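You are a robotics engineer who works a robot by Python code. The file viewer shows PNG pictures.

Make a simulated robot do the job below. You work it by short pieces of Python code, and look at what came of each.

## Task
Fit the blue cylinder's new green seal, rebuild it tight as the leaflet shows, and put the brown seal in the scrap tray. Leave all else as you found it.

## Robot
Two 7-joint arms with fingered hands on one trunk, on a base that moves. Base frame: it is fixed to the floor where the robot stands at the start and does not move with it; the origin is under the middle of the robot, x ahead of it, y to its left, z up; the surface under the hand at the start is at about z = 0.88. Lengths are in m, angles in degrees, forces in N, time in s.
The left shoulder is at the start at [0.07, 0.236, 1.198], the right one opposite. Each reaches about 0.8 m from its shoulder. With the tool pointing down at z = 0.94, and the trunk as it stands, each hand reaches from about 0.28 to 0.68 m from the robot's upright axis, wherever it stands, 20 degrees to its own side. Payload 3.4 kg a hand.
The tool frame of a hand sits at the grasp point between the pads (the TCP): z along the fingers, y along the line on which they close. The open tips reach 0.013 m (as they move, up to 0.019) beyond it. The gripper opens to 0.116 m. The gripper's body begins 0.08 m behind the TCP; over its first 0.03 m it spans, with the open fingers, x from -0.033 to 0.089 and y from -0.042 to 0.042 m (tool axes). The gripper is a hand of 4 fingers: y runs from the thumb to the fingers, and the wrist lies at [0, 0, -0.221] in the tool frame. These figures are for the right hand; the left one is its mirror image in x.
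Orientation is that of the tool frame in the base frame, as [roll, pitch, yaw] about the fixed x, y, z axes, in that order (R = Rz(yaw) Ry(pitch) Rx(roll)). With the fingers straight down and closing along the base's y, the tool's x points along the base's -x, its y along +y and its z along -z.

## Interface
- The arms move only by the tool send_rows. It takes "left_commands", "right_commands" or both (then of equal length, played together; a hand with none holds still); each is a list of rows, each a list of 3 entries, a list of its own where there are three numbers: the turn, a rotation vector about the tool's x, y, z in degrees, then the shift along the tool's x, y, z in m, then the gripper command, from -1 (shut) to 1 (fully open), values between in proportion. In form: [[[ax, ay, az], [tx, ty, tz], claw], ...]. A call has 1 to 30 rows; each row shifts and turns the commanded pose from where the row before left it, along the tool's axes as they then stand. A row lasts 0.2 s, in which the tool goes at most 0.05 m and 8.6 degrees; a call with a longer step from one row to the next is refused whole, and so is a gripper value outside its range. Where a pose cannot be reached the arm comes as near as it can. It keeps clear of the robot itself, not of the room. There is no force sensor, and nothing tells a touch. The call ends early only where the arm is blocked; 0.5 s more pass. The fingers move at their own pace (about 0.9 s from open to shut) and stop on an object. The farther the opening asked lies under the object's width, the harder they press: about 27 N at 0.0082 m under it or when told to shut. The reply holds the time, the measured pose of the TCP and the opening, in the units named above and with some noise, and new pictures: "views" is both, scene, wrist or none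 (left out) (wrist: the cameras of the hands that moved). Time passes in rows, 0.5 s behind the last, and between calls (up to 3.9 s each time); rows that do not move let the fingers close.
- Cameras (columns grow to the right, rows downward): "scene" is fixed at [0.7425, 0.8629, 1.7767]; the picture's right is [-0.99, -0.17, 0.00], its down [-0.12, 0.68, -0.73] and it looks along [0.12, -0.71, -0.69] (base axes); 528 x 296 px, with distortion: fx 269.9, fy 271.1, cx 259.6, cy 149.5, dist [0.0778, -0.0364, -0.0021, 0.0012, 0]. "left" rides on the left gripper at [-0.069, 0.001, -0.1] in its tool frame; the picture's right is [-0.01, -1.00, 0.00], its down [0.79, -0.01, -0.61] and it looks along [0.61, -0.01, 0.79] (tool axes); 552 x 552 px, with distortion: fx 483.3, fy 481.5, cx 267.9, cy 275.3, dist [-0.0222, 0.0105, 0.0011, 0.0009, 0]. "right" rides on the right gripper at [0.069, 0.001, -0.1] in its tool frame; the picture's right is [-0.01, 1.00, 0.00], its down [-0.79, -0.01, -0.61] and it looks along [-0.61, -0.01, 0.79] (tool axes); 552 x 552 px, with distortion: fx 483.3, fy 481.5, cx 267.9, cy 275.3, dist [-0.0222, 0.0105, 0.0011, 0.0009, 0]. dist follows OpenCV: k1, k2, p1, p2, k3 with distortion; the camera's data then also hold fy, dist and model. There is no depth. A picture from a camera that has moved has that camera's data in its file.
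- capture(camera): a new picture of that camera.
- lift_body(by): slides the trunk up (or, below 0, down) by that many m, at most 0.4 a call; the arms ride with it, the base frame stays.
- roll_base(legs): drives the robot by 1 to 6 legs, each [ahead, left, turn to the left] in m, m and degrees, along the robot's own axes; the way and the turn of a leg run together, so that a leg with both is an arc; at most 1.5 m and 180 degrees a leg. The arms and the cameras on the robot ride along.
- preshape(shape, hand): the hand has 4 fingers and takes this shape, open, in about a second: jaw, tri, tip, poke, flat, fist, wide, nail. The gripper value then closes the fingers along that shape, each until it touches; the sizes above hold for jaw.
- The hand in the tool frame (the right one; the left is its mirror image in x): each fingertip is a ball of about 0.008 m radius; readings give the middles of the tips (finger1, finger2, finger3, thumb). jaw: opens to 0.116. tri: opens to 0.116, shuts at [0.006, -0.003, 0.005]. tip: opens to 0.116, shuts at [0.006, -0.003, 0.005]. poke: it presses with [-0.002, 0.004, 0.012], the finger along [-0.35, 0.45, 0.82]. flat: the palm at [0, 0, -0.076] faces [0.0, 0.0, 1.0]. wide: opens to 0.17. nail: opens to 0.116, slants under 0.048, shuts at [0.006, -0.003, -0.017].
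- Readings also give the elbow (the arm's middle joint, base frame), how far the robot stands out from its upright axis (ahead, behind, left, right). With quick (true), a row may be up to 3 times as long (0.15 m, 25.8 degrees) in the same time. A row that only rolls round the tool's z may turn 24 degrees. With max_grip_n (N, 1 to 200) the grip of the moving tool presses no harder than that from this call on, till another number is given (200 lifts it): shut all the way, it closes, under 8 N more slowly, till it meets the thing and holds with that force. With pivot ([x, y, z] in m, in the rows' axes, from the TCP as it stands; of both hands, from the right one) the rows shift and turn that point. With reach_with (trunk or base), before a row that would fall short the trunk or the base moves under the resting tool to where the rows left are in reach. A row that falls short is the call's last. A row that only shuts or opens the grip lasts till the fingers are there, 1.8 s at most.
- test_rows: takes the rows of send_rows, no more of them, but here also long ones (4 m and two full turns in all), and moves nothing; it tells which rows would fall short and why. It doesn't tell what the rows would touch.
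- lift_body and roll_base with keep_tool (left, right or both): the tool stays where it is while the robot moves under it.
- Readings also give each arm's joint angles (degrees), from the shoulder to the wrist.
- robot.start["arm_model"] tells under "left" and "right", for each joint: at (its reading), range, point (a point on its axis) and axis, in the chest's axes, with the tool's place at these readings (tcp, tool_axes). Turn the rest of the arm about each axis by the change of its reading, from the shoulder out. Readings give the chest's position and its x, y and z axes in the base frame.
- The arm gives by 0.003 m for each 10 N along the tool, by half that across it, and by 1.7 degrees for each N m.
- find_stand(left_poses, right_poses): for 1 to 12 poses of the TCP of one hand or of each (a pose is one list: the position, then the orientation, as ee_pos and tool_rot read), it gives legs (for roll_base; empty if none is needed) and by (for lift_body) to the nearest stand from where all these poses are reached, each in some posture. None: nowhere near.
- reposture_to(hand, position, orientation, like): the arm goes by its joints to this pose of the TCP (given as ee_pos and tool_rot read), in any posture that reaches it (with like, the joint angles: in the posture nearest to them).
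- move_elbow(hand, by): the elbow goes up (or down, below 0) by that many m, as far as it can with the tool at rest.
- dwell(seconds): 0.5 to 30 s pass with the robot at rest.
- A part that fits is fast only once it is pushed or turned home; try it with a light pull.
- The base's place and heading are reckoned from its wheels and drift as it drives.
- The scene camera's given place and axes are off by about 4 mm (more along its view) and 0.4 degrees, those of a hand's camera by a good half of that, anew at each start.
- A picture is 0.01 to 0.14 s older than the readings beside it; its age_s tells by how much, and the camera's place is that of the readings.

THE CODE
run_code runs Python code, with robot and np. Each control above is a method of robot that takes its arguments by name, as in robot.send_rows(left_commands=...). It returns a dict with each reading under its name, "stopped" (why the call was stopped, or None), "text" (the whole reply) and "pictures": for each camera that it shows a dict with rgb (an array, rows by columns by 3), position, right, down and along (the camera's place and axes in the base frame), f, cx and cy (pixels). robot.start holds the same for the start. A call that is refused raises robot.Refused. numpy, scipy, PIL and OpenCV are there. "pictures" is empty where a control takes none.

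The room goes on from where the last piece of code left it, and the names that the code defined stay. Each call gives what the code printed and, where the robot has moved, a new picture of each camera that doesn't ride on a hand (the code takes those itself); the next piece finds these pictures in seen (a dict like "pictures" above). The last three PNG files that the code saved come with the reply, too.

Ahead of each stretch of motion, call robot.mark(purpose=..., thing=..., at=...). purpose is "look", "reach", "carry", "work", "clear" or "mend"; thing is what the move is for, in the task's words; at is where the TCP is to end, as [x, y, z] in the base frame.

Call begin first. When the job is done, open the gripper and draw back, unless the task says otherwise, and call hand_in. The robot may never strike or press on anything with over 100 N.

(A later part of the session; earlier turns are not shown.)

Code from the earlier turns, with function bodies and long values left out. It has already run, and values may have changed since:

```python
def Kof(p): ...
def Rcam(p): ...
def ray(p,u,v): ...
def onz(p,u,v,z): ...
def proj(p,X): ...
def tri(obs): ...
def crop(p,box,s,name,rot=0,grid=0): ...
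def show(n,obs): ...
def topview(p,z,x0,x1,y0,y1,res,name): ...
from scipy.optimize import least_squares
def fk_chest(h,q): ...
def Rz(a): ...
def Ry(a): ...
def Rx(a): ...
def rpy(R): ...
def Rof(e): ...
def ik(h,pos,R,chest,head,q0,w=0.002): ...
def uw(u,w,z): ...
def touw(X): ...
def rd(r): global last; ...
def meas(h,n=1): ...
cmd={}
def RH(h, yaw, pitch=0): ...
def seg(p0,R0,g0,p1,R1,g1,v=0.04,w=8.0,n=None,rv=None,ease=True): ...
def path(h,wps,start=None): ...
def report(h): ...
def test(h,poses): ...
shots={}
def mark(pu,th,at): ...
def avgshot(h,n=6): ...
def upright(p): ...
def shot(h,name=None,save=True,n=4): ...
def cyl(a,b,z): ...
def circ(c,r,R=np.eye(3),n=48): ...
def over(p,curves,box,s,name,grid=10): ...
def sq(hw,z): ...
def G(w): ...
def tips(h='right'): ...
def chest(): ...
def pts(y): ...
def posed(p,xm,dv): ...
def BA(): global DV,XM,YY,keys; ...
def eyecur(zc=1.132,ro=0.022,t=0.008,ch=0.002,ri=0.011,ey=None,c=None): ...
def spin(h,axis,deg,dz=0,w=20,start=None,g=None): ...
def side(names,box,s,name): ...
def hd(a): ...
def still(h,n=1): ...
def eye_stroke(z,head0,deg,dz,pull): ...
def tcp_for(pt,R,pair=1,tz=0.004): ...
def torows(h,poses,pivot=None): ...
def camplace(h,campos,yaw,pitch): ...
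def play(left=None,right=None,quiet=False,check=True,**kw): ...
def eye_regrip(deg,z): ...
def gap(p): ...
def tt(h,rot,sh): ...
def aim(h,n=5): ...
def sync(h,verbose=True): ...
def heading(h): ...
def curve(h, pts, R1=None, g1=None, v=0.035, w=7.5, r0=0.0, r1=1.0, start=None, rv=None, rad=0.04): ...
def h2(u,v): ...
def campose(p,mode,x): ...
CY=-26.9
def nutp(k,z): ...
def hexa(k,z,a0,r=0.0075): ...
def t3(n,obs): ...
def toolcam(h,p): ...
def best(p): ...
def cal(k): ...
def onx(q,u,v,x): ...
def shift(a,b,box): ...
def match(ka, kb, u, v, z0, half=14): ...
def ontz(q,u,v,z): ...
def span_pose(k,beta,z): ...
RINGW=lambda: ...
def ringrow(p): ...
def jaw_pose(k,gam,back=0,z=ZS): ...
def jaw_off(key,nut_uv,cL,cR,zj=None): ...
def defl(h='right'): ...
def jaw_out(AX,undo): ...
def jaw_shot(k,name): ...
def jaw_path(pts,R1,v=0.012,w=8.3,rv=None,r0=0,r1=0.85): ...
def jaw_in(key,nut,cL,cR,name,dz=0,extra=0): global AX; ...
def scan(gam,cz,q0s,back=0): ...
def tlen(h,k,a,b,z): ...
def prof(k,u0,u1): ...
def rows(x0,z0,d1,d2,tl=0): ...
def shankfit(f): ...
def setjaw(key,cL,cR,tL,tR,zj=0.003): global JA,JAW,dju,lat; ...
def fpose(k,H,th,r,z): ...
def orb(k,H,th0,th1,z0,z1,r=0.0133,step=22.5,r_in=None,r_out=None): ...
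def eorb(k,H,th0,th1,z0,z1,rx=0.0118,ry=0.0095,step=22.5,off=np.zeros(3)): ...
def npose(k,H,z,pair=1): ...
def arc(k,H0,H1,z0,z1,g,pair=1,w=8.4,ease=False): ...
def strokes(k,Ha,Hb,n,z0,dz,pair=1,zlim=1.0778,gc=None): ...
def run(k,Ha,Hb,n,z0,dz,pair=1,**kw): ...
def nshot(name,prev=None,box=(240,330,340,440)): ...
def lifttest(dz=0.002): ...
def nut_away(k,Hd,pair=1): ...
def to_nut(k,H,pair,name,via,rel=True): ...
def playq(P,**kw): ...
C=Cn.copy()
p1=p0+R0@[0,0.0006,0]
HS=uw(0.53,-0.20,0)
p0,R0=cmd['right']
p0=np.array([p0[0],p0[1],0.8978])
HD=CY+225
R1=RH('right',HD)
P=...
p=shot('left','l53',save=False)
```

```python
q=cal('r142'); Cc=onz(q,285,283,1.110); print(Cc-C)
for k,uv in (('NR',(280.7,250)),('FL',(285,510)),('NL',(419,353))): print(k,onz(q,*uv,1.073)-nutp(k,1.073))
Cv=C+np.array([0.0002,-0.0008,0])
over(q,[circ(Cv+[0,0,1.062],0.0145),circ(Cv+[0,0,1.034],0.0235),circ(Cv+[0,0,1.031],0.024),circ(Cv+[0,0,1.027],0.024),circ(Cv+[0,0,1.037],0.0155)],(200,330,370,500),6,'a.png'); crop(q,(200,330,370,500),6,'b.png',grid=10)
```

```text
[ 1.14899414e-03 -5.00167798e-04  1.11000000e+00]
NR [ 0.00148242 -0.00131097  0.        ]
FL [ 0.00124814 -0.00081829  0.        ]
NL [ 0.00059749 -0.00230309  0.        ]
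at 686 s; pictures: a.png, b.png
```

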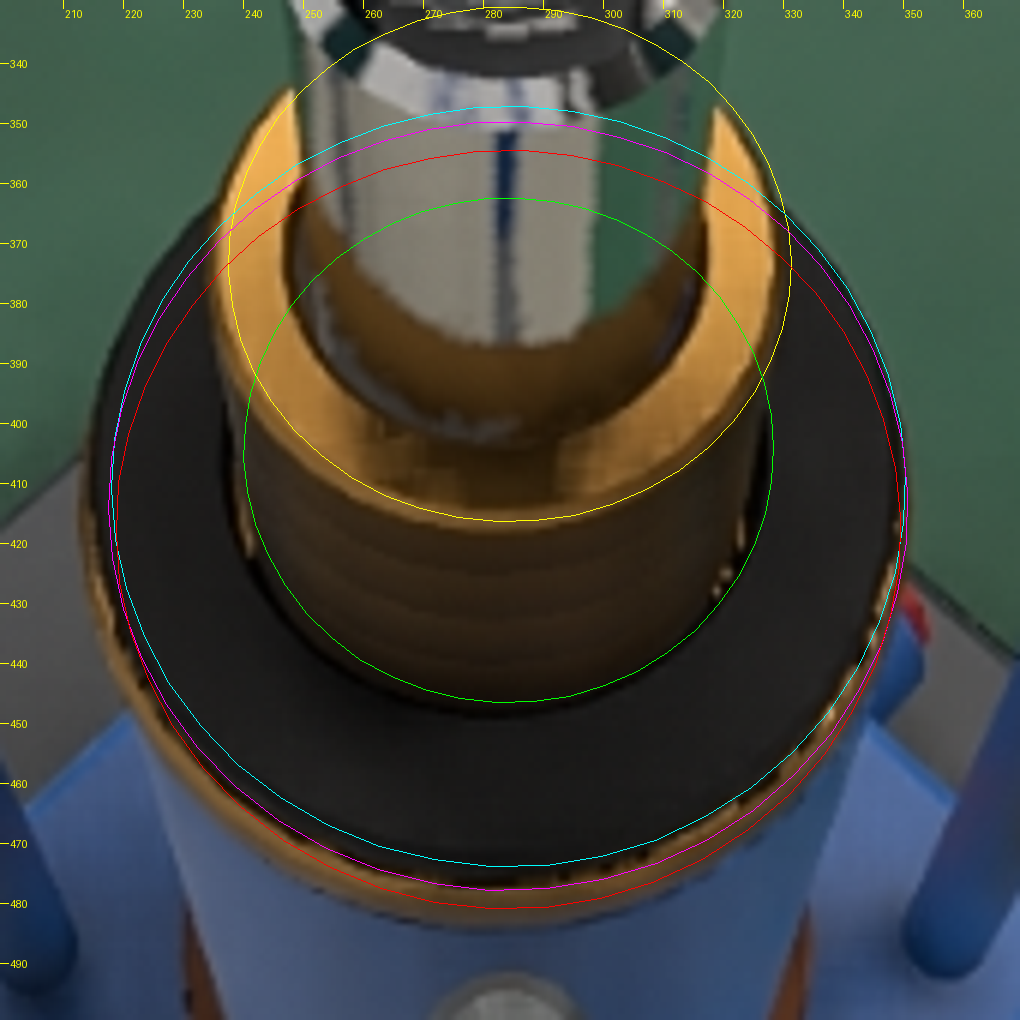

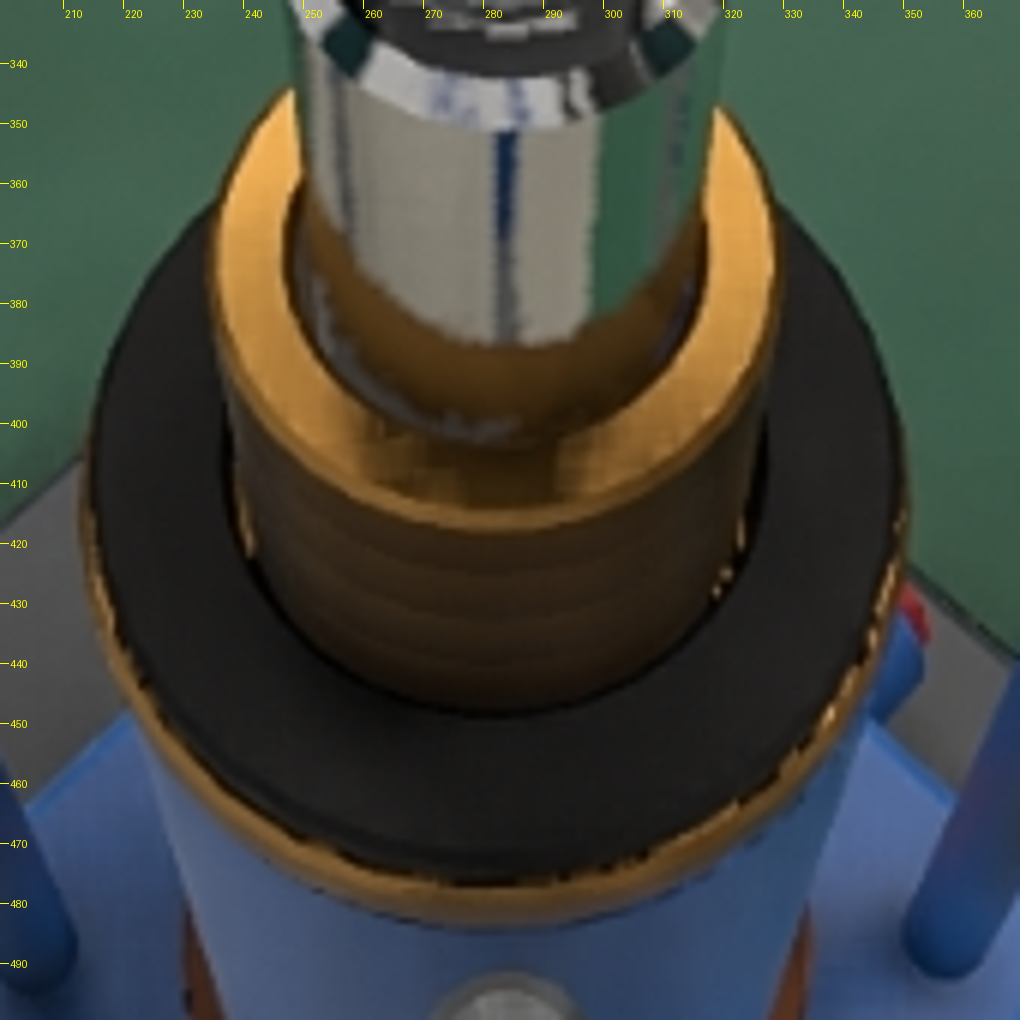

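```python
C=C+np.array([0.0003,-0.0008,0]); p0,R0=cmd['right']; p1=C+[0,0,1.0395]
mark('reach','bronze gland with its O-ring',p1)
play(right=path('right',[dict(p=C+[0,0,1.085],g=G(0.05),n=2),dict(p=p1,v=0.015)])); defl(); sync('right',False); p=shot('right','r143'); p['aim']=cmd['right']
p=shot('left','l54',save=False); p['aim']=cmd['left']; crop(p,(300,220,410,330),8,'b.png',grid=10)
```

```text
right pos [ 0.7035 -0.206   1.0398] err mm [-1.1 -2.1  0.3] deg [ 0.1  0.1 -0.1] w 0.0489 q [96.0, 27.7, -103.0, 70.4, -81.5, 82.2, -87.4] t 687.4
  tool-frame err mm [-1.7  1.7 -0.3] deg [ 0.1 -0.1  0.1] tips y [32.1, 32.0, -32.2, -32.6] z [4.9, 4.4, 4.6, 4.9]
at 687 s; pictures: scene, r143.png, b.png
```

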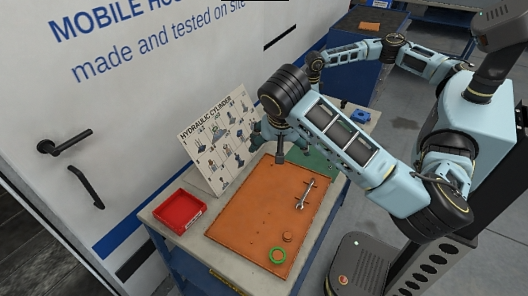

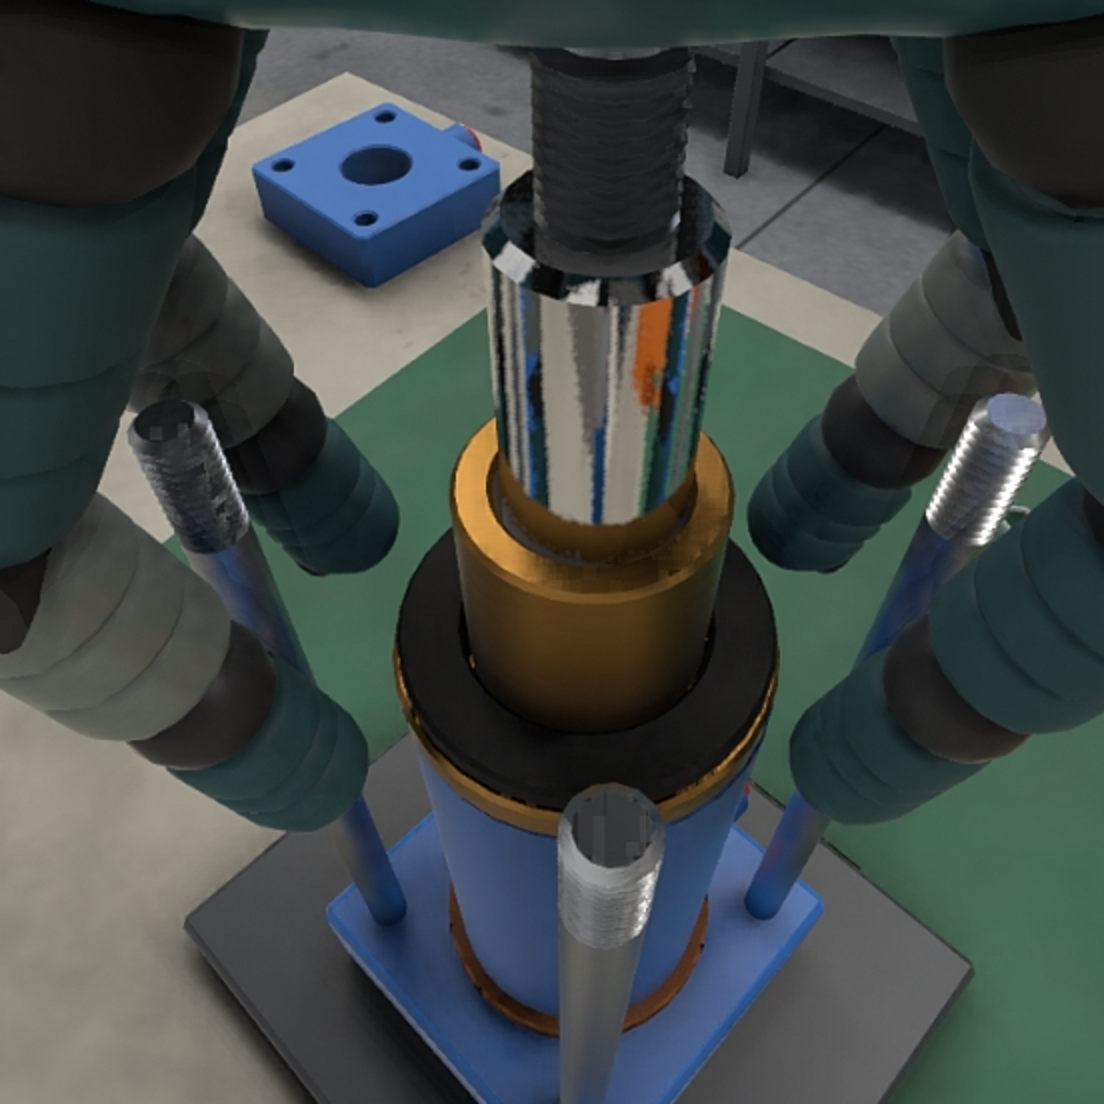

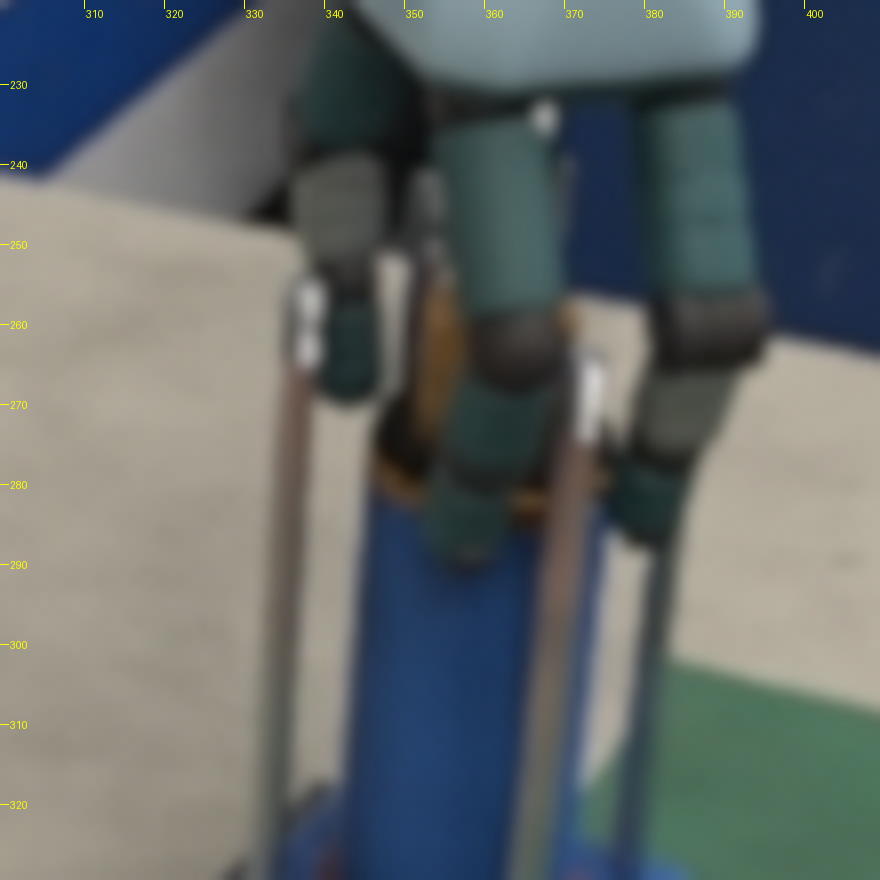

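```python
crop(shots['r143'],(185,250,405,440),6,'b.png',grid=10)
def centre_from_studs(key,uvs):
    q=toolcam('right',shots[key]); 
    def f(x):
        r=[]
        for ang,uv in uvs.items():
            a=np.radians(ang+x[3]); X=np.array([x[0]-0.04087*np.cos(a),x[1]+0.04087*np.sin(a),x[2]]); r+=list(proj(q,X)[0]-uv)
        return r
    s=least_squares(f,[0,0,-0.03,0]); print(key,(s.x[:3]*1000).round(1),s.x[3].round(2),np.round(s.fun,1)); return s.x
x3=centre_from_studs('r143',{90:(83,210),-90:(507.5,208),180:(306,413)})
x2=centre_from_studs('r142',{0:(280.7,250),-90:(419,353),180:(285,510)})
q=toolcam('right',shots['r143']); c=np.array([x3[0],x3[1],0]); zt=lambda z:x3[2]+1.073-z
over(q,[circ(c+[0,0,zt(1.062)],0.0145),circ(c+[0,0,zt(1.037)],0.023),circ(c+[0,0,zt(1.032)],0.025),circ(c+[0,0,zt(1.027)],0.025),circ(c+[0,0,zt(1.037)],0.016)],(185,250,405,440),6,'a.png')
```

```text
r143 [ -0.4  -1.3 -33.1] 0.24 [ 1.   0.2 -0.1 -1.4 -0.7  0.9]
r142 [ 0.5  1.8 27.3] 0.86 [-1.8  0.1  1.7  1.3 -0.1 -1.2]
at 687 s; pictures: b.png, a.png
```

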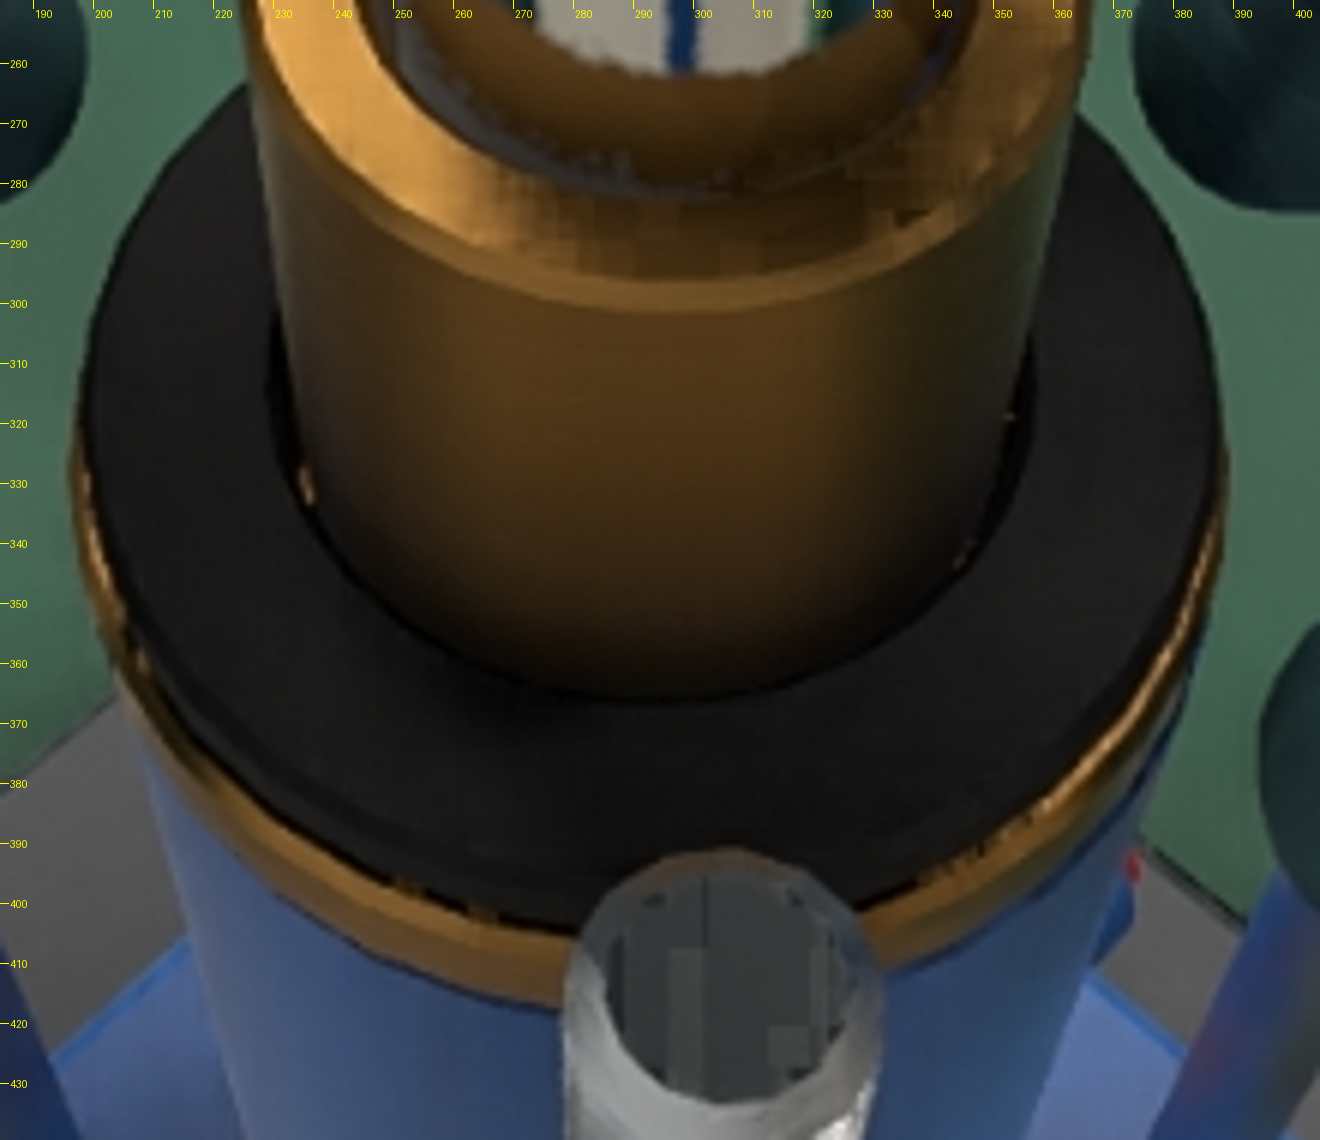

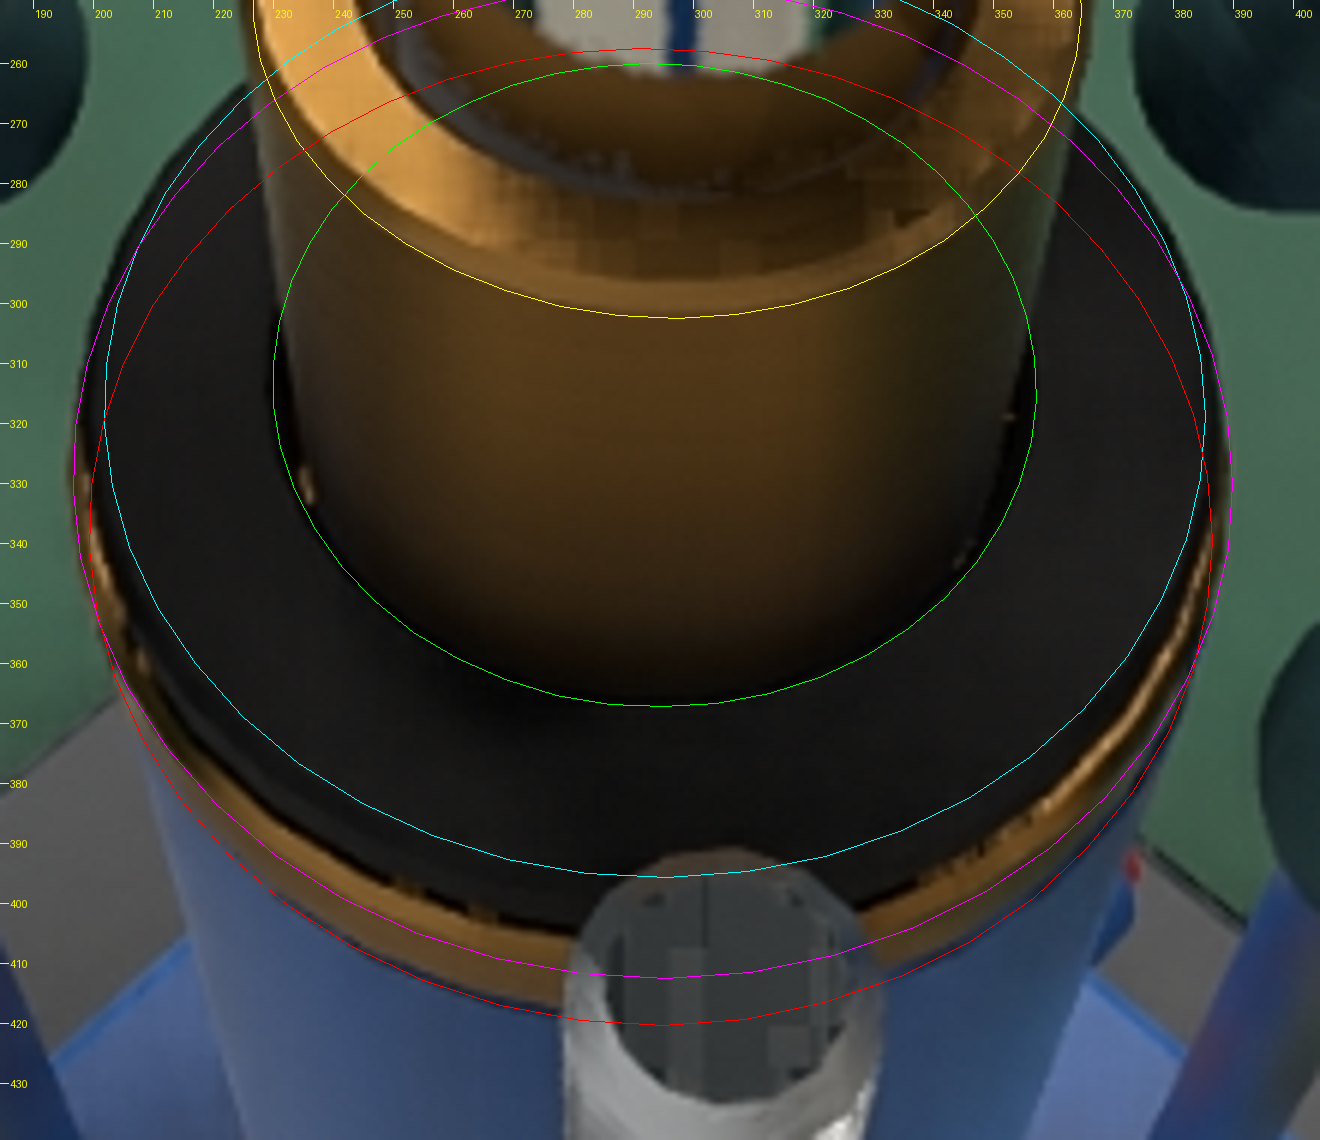

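```python
p0,R0=cmd['right']; p1=p0+R0@[-0.0004,-0.0011,0]; p1[2]=1.0366; GLAND_GRASP=(p1.copy(),R0.copy())
play(right=[(p1,R0,G(0.044)),(p1,R0,-1.0),(p1,R0,-1.0)],max_grip_n=18); defl(); sync('right',False); p=shot('right','gland_held',save=False); p['aim']=cmd['right']
mark('work','bronze gland',p1+[0,0,0.012])
play(right=[(p1+[0,0,d],R0,-1.0) for d in (0.002,0.005,0.008)]); defl(); sync('right',False); p=shot('right','r144',save=False); p['aim']=cmd['right']; side(['gland_held','r144'],(120,150,470,552),2,'a.png')
```

```text
right pos [ 0.7047 -0.2045  1.037 ] err mm [ 1.2 -1.9  0.4] deg [-0.   0.1 -0.1] w 0.0332 q [95.7, 27.8, -103.1, 70.8, -81.8, 81.8, -87.1] t 689.1
  tool-frame err mm [ 0.6  2.2 -0.4] deg [ 0.  -0.1  0.1] tips y [23.3, 22.3, -22.1, -22.6] z [3.6, 3.7, 4.5, 4.0]
right pos [ 0.7044 -0.2028  1.0447] err mm [ 0.9 -0.2  0.1] deg [-0.   0.1 -0.1] w 0.033 q [96.4, 27.8, -102.7, 70.8, -81.4, 82.7, -87.0] t 690.3
  tool-frame err mm [ 0.8  0.5 -0.1] deg [ 0.  -0.1  0.1] tips y [23.3, 22.3, -22.1, -22.6] z [3.6, 3.7, 4.5, 4.0]
at 690 s; pictures: scene, a.png
```

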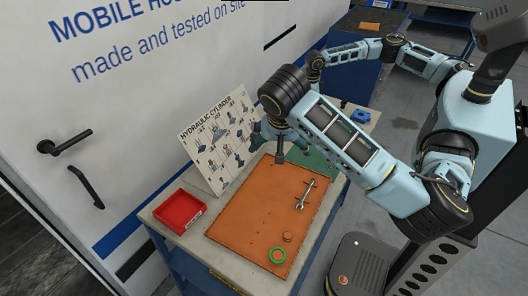

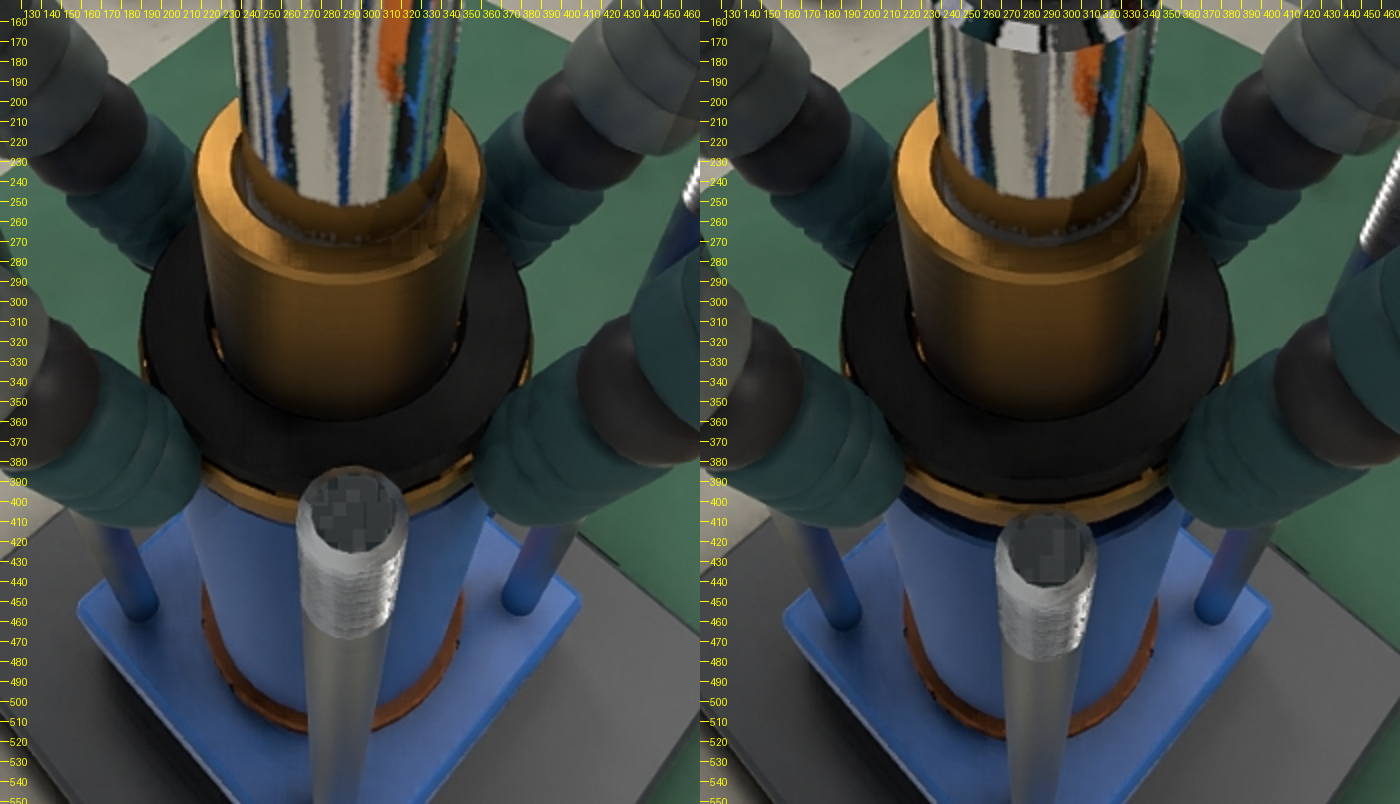

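```python
p0,R0=cmd['right']; GS=uw(0.585,-0.06,0); mark('carry','bronze gland with its O-ring',GS+[0,0,0.90])
play(right=path('right',[dict(p=[p0[0],p0[1],1.15],v=0.018)])); defl(); sync('right',False); p=shot('right','r145',save=False); p['aim']=cmd['right']; crop(p,(120,150,470,552),2,'a.png')
p=shot('left','l55',save=False); p['aim']=cmd['left']; crop(p,(310,170,420,320),7,'b.png',grid=10)
```

```text
right pos [ 0.7037 -0.2029  1.1497] err mm [ 0.2 -0.3 -0.3] deg [-0.   0.1 -0.1] w 0.0328 q [106.8, 26.3, -100.1, 67.3, -75.2, 93.4, -88.7] t 693.3
  tool-frame err mm [0.1 0.3 0.3] deg [ 0.  -0.1  0.1] tips y [23.3, 20.9, -22.1, -22.6] z [3.6, 4.3, 4.5, 4.0]
at 693 s; pictures: scene, a.png, b.png
```

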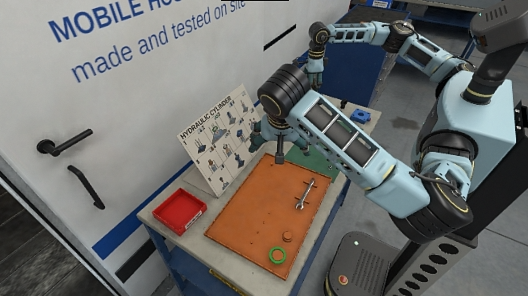

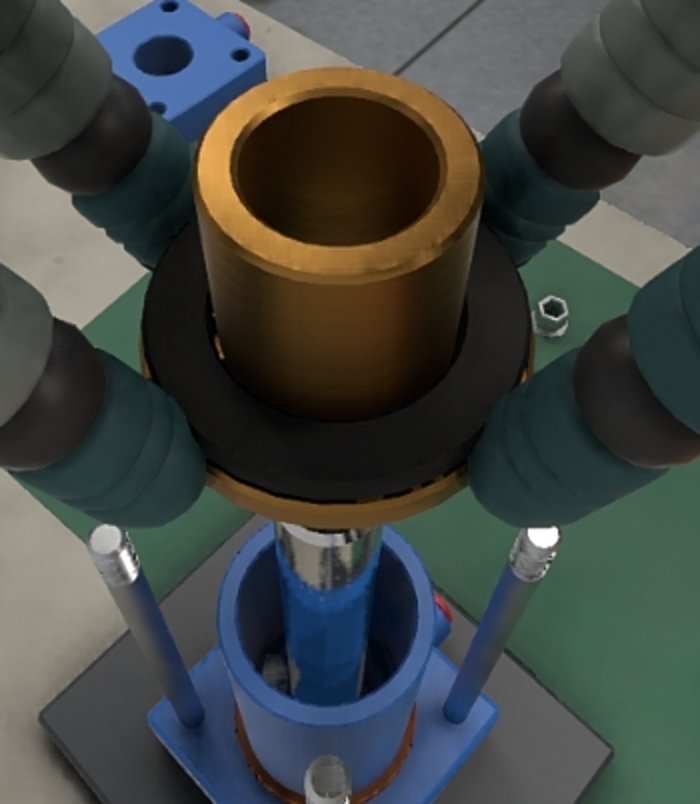

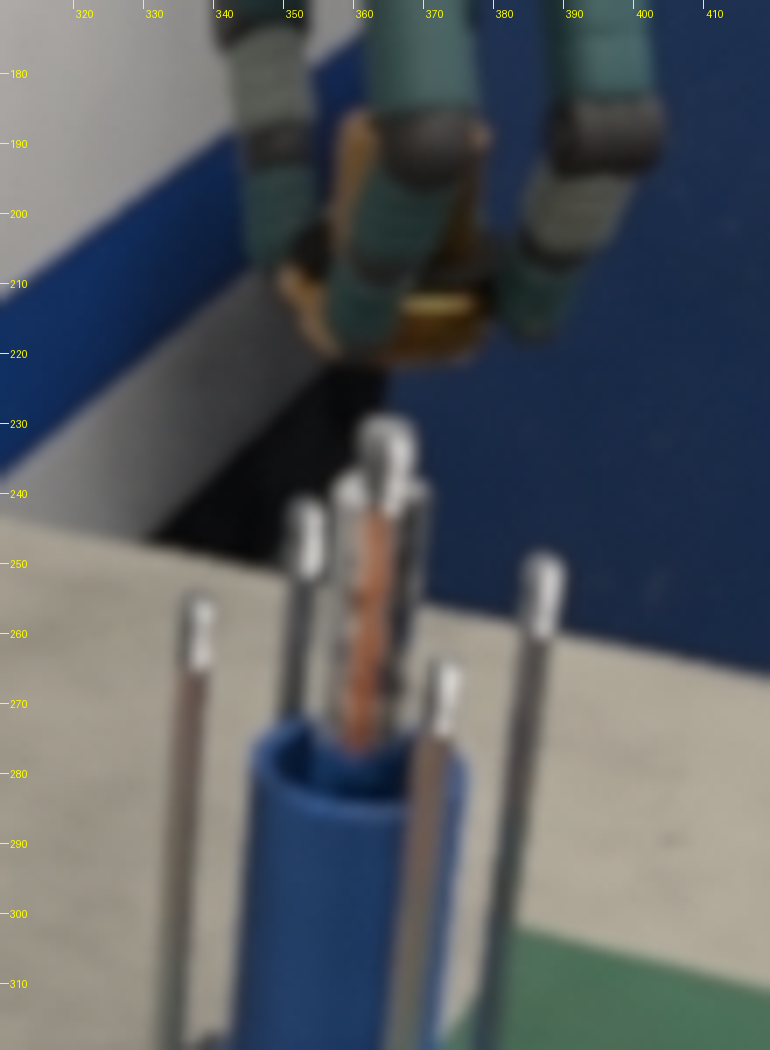

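```python
p0,R0=cmd['right']
P=curve('right',[[0.60,-0.245,1.13],GS+[0,0,0.97],GS+[0,0,0.907]],v=0.035,rad=0.04)
P+=path('right',[dict(p=GS+[0,0,0.8995],n=2)],start=P[-1])
play(right=P); defl(); sync('right'); p=shot('right','gland_set',save=False); p['aim']=cmd['right']; side(['r145','gland_set'],(120,150,470,552),2,'a.png')
```

```text
right pos [ 0.5227 -0.2708  0.899 ] err mm [ 0.9  0.3 -0.5] deg [ 0.1  0.1 -0.1] w 0.0327 q [85.4, 62.3, -113.6, 106.7, -100.8, 64.2, -81.6] t 697.6
  tool-frame err mm [ 0.9 -0.1  0.5] deg [ 0.1 -0.1  0.1] tips y [21.8, 20.9, -22.1, -22.6] z [3.8, 4.3, 4.5, 4.0]
sync right drift [0.2 0.2 0.1] [ 0. -0.  0.] meas-aim [ 0.7  0.2 -0.6]
at 698 s; pictures: scene, a.png
```

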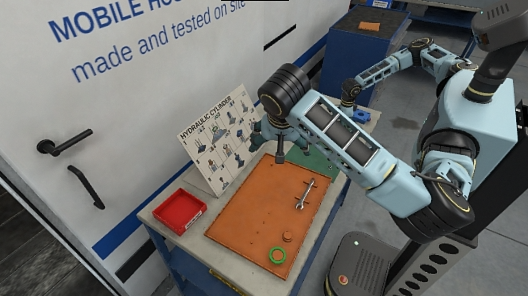

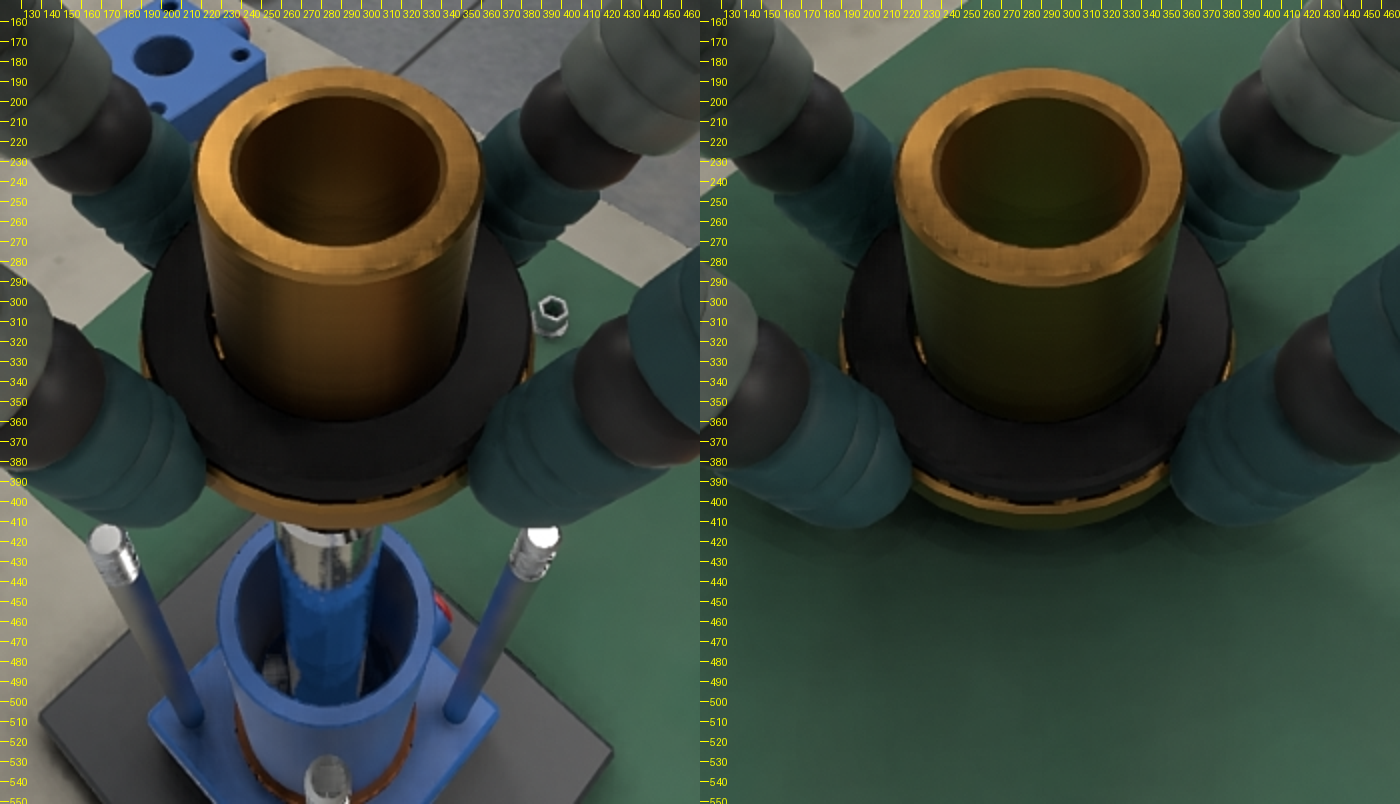

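```python
p0,R0=cmd['right']
play(right=[(p0-[0,0,0.0015],R0,-1.0),(p0-[0,0,0.003],R0,-1.0)]); defl(); sync('right'); p=shot('right','gland_set2',save=False); p['aim']=cmd['right']; side(['gland_set','gland_set2'],(120,150,470,552),2,'a.png')
```

```text
right pos [ 0.5231 -0.2708  0.8977] err mm [1.1 0.2 1.1] deg [ 0.   0.  -0.1] w 0.0327 q [87.0, 61.8, -115.6, 106.4, -100.2, 63.3, -81.5] t 698.7
  tool-frame err mm [ 1.1  0.2 -1.1] deg [ 0.  -0.   0.1] tips y [21.8, 20.9, -22.1, -22.6] z [3.8, 4.3, 4.5, 4.0]
sync right drift [ 0.  0. -0.] [0. 0. 0.] meas-aim [1.1 0.2 1.1]
at 699 s; pictures: scene, a.png
```

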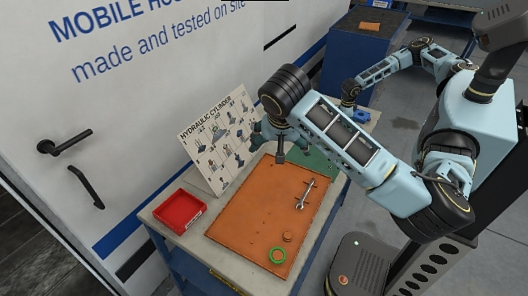

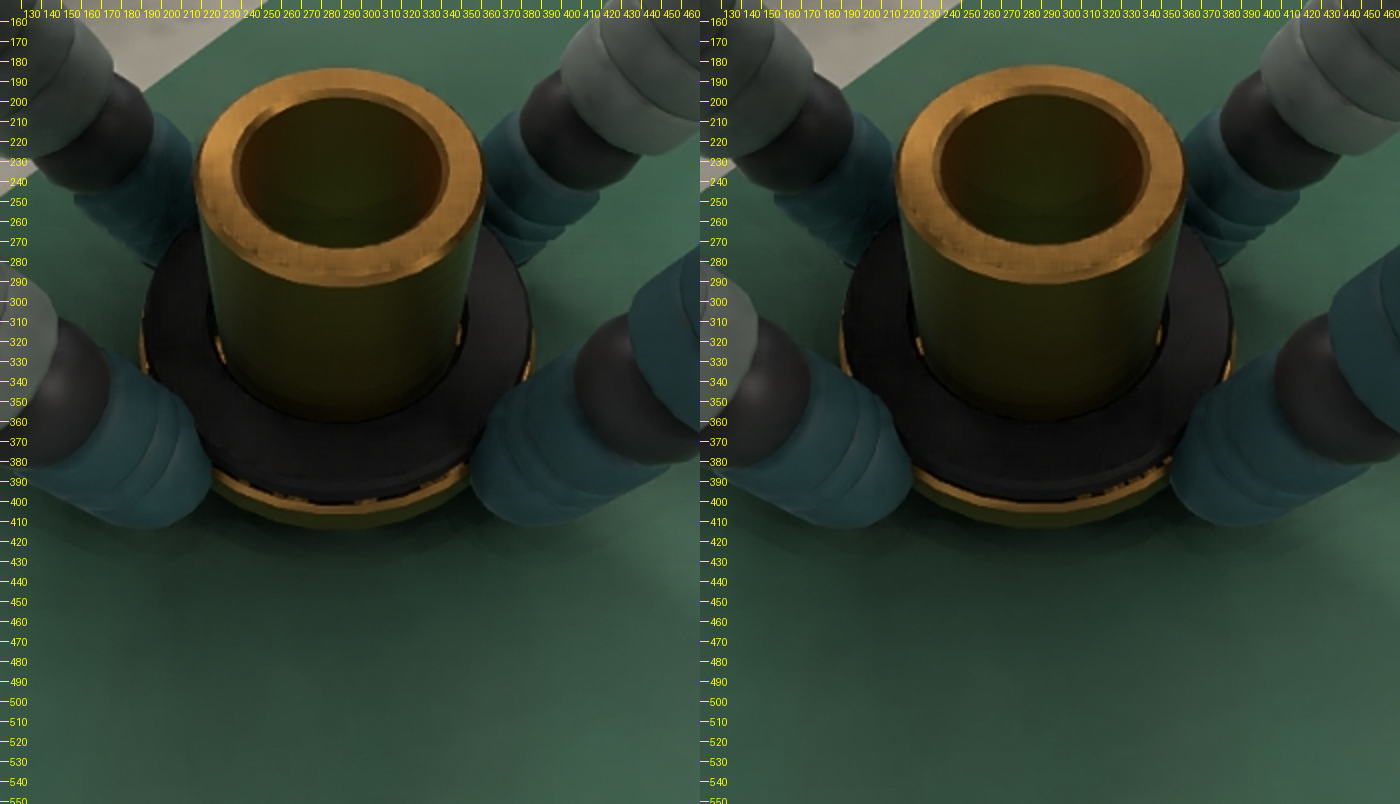

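```python
p0,R0=cmd['right']; p0=np.array([p0[0],p0[1],0.8978]); GLAND_SET=(p0.copy(),R0.copy())
pg=tcp_for(C,R0,1,0)+[0,0,1.091]; mark('reach','piston rod',pg)
P=[(p0,R0,G(0.040)),(p0,R0,G(0.052))]
P+=curve('right',[p0+[0,0,0.08],[0.60,-0.24,1.135],pg+[0,0,0.05],pg+[0,0,0.0]],R0,G(0.034),v=0.035,r0=0.2,r1=0.75,start=P[-1],rad=0.03)
play(right=P); sync('right',False); p=shot('right','r146',save=False); p['aim']=cmd['right']
q=cal('r146'); over(q,[circ(C+[0,0,1.11],0.0045),circ(C+[0,0,1.094],0.01),circ(C+[0,0,1.028],0.025),circ(C+[0,0,1.028],0.02)],(150,220,430,552),3,'a.png')
```

```text
right pos [ 0.6862 -0.2118  1.0918] err mm [-0.3 -2.   0.8] deg [-0.   0.1 -0.1] w 0.0331 q [101.8, 32.0, -101.8, 76.0, -79.0, 87.0, -86.1] t 703.7
at 704 s; pictures: scene, a.png
```

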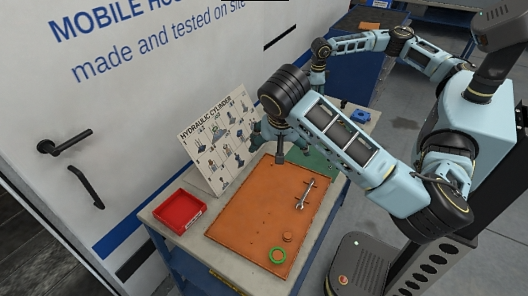

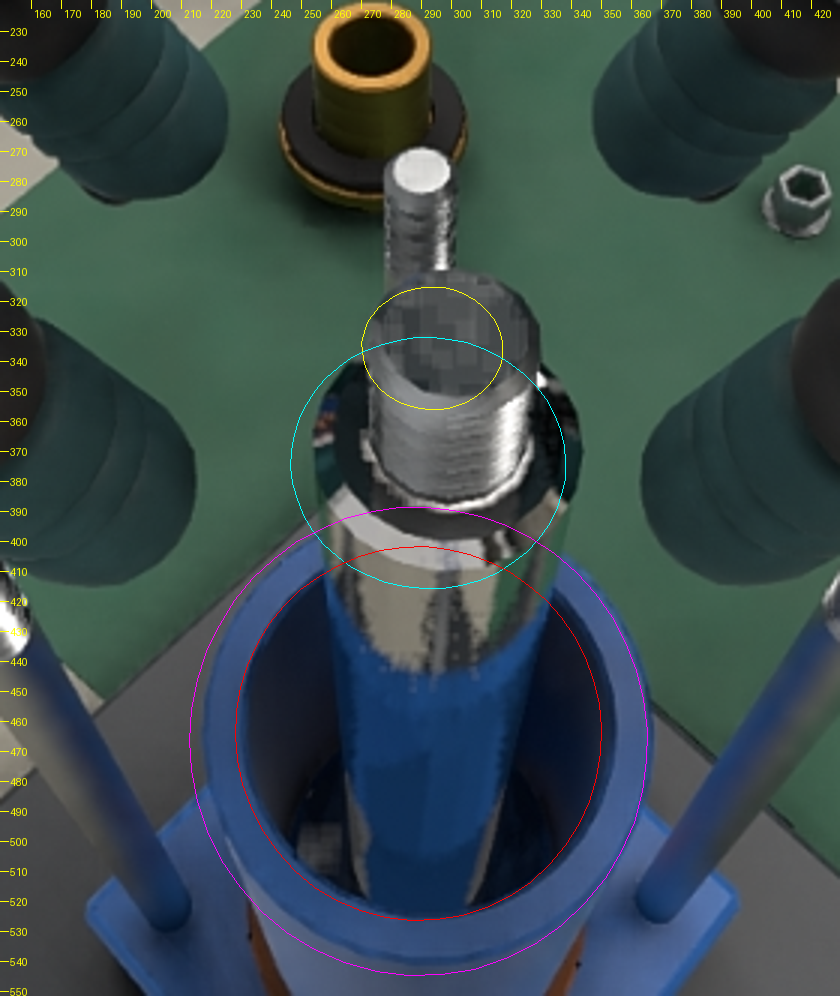

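```python
p0,R0=cmd['right']; p1=p0+R0@[-0.0008,-0.0019,0]; p1[2]=1.0905; ROD_GRASP=(p1.copy(),R0.copy())
play(right=[(p1,R0,G(0.028)),(p1,R0,-1.0),(p1,R0,-1.0)],max_grip_n=200); defl(); sync('right',False); p=shot('right','rod_held',save=False); p['aim']=cmd['right']
RS_=uw(0.745,-0.195,0); mark('carry','piston rod',RS_+[0,0,1.04])
play(right=[(p1+[0,0,d],R0,-1.0) for d in (0.003,0.01,0.02,0.03)]); defl(); sync('right',False); p=shot('right','r147',save=False); p['aim']=cmd['right']; side(['rod_held','r147'],(150,220,430,552),3,'a.png')
```

```text
right pos [ 0.6846 -0.2092  1.0896] err mm [-0.7 -0.8 -0.9] deg [-0.   0.1 -0.1] w 0.0106 q [101.7, 32.1, -101.8, 76.6, -79.1, 86.9, -85.8] t 705.4
  tool-frame err mm [-0.9  0.6  0.9] deg [ 0.  -0.1  0.1] tips y [17.2, 6.3, -5.9, -15.8] z [4.1, 5.7, 5.4, 3.5]
right pos [ 0.6856 -0.2089  1.1194] err mm [ 0.3 -0.5 -1.1] deg [-0.2  0.3 -0.1] w 0.012 q [104.2, 31.7, -100.3, 75.6, -77.7, 90.4, -86.0] t 706.8
  tool-frame err mm [0.1 0.6 1.1] deg [-0.1 -0.3  0.1] tips y [14.9, 6.0, -3.7, -14.7] z [2.1, 3.6, 3.8, 2.7]
at 707 s; pictures: scene, a.png
```

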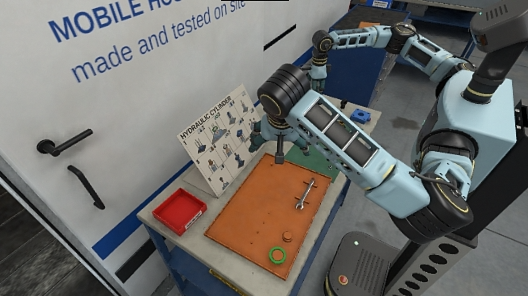

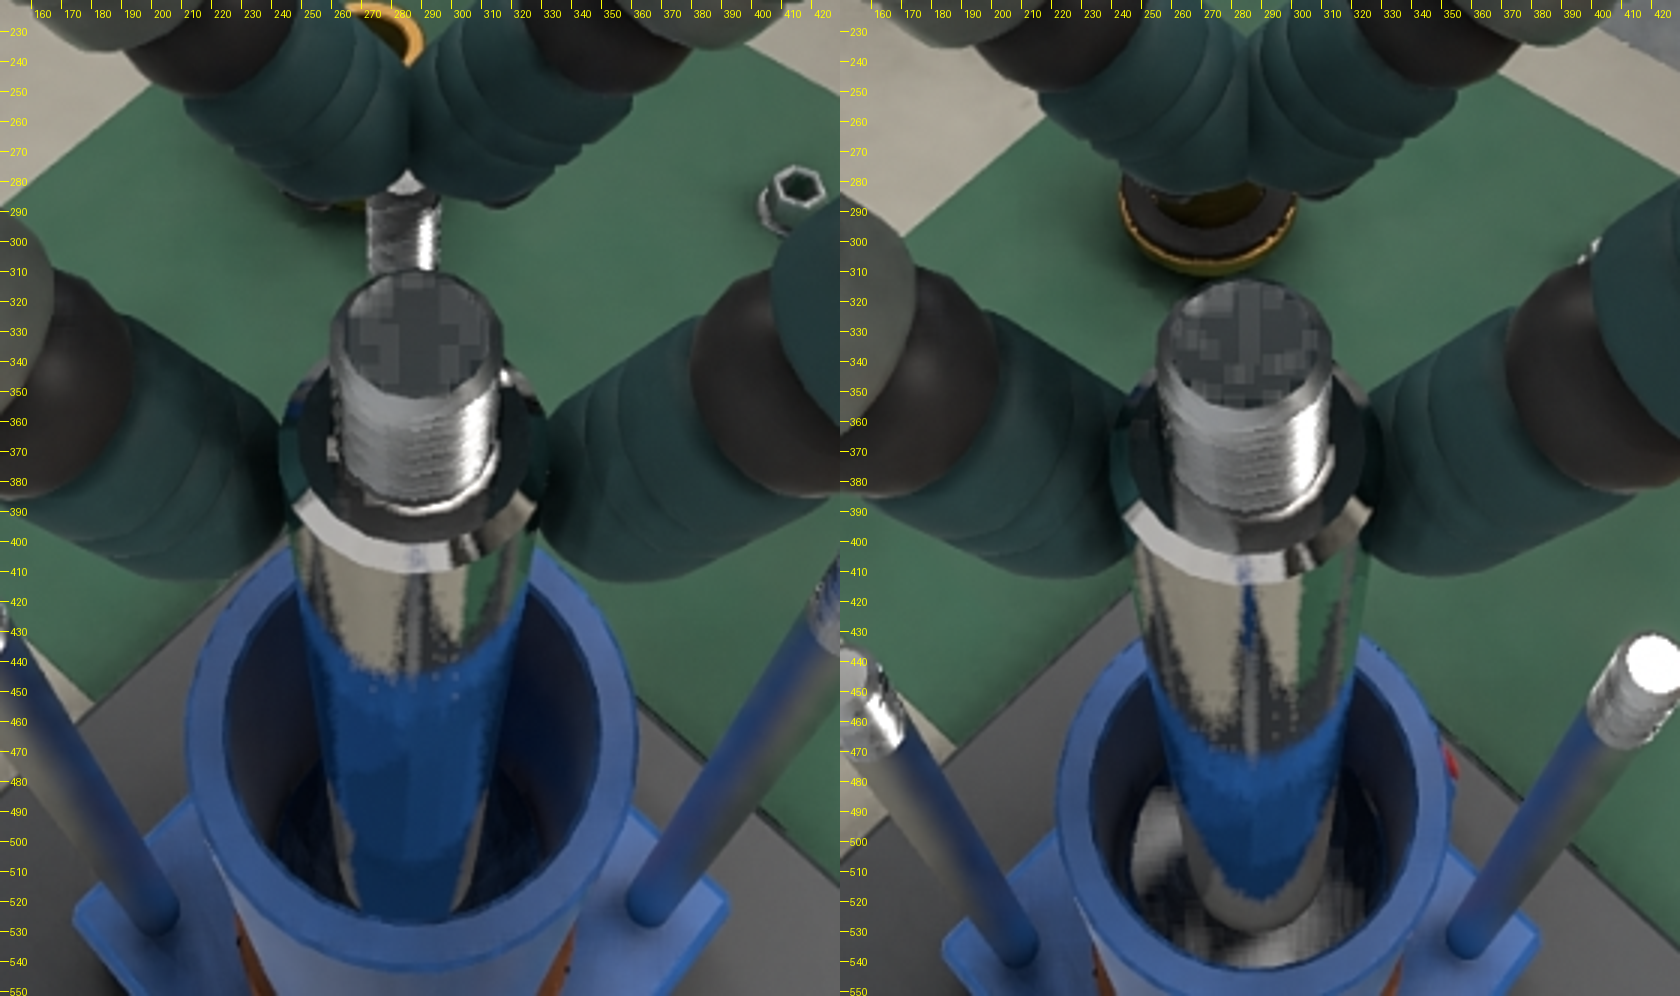

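```python
p0,R0=cmd['right']
play(right=path('right',[dict(p=[p0[0],p0[1],1.255],v=0.02)])); defl(); sync('right',False); p=shot('right','r148',save=False); p['aim']=cmd['right']; crop(p,(150,220,430,552),3,'a.png',grid=10)
p=shot('left','l56',save=False); p['aim']=cmd['left']; q=cal('l56'); over(q,[circ(C+[0,0,z],0.02) for z in (1.09,1.11,1.028)],(310,110,420,320),5,'b.png')
```

```text
right pos [ 0.6857 -0.2077  1.256 ] err mm [-0.2  0.9  1. ] deg [-0.1  0.3 -0.1] w 0.012 q [116.0, 24.6, -96.5, 60.9, -71.2, 105.4, -91.4] t 708.8
  tool-frame err mm [ 0.1 -0.9 -1. ] deg [ 0.  -0.3  0.1] tips y [14.9, 6.0, -3.7, -14.7] z [2.1, 3.6, 3.8, 2.7]
at 709 s; pictures: scene, a.png, b.png
```

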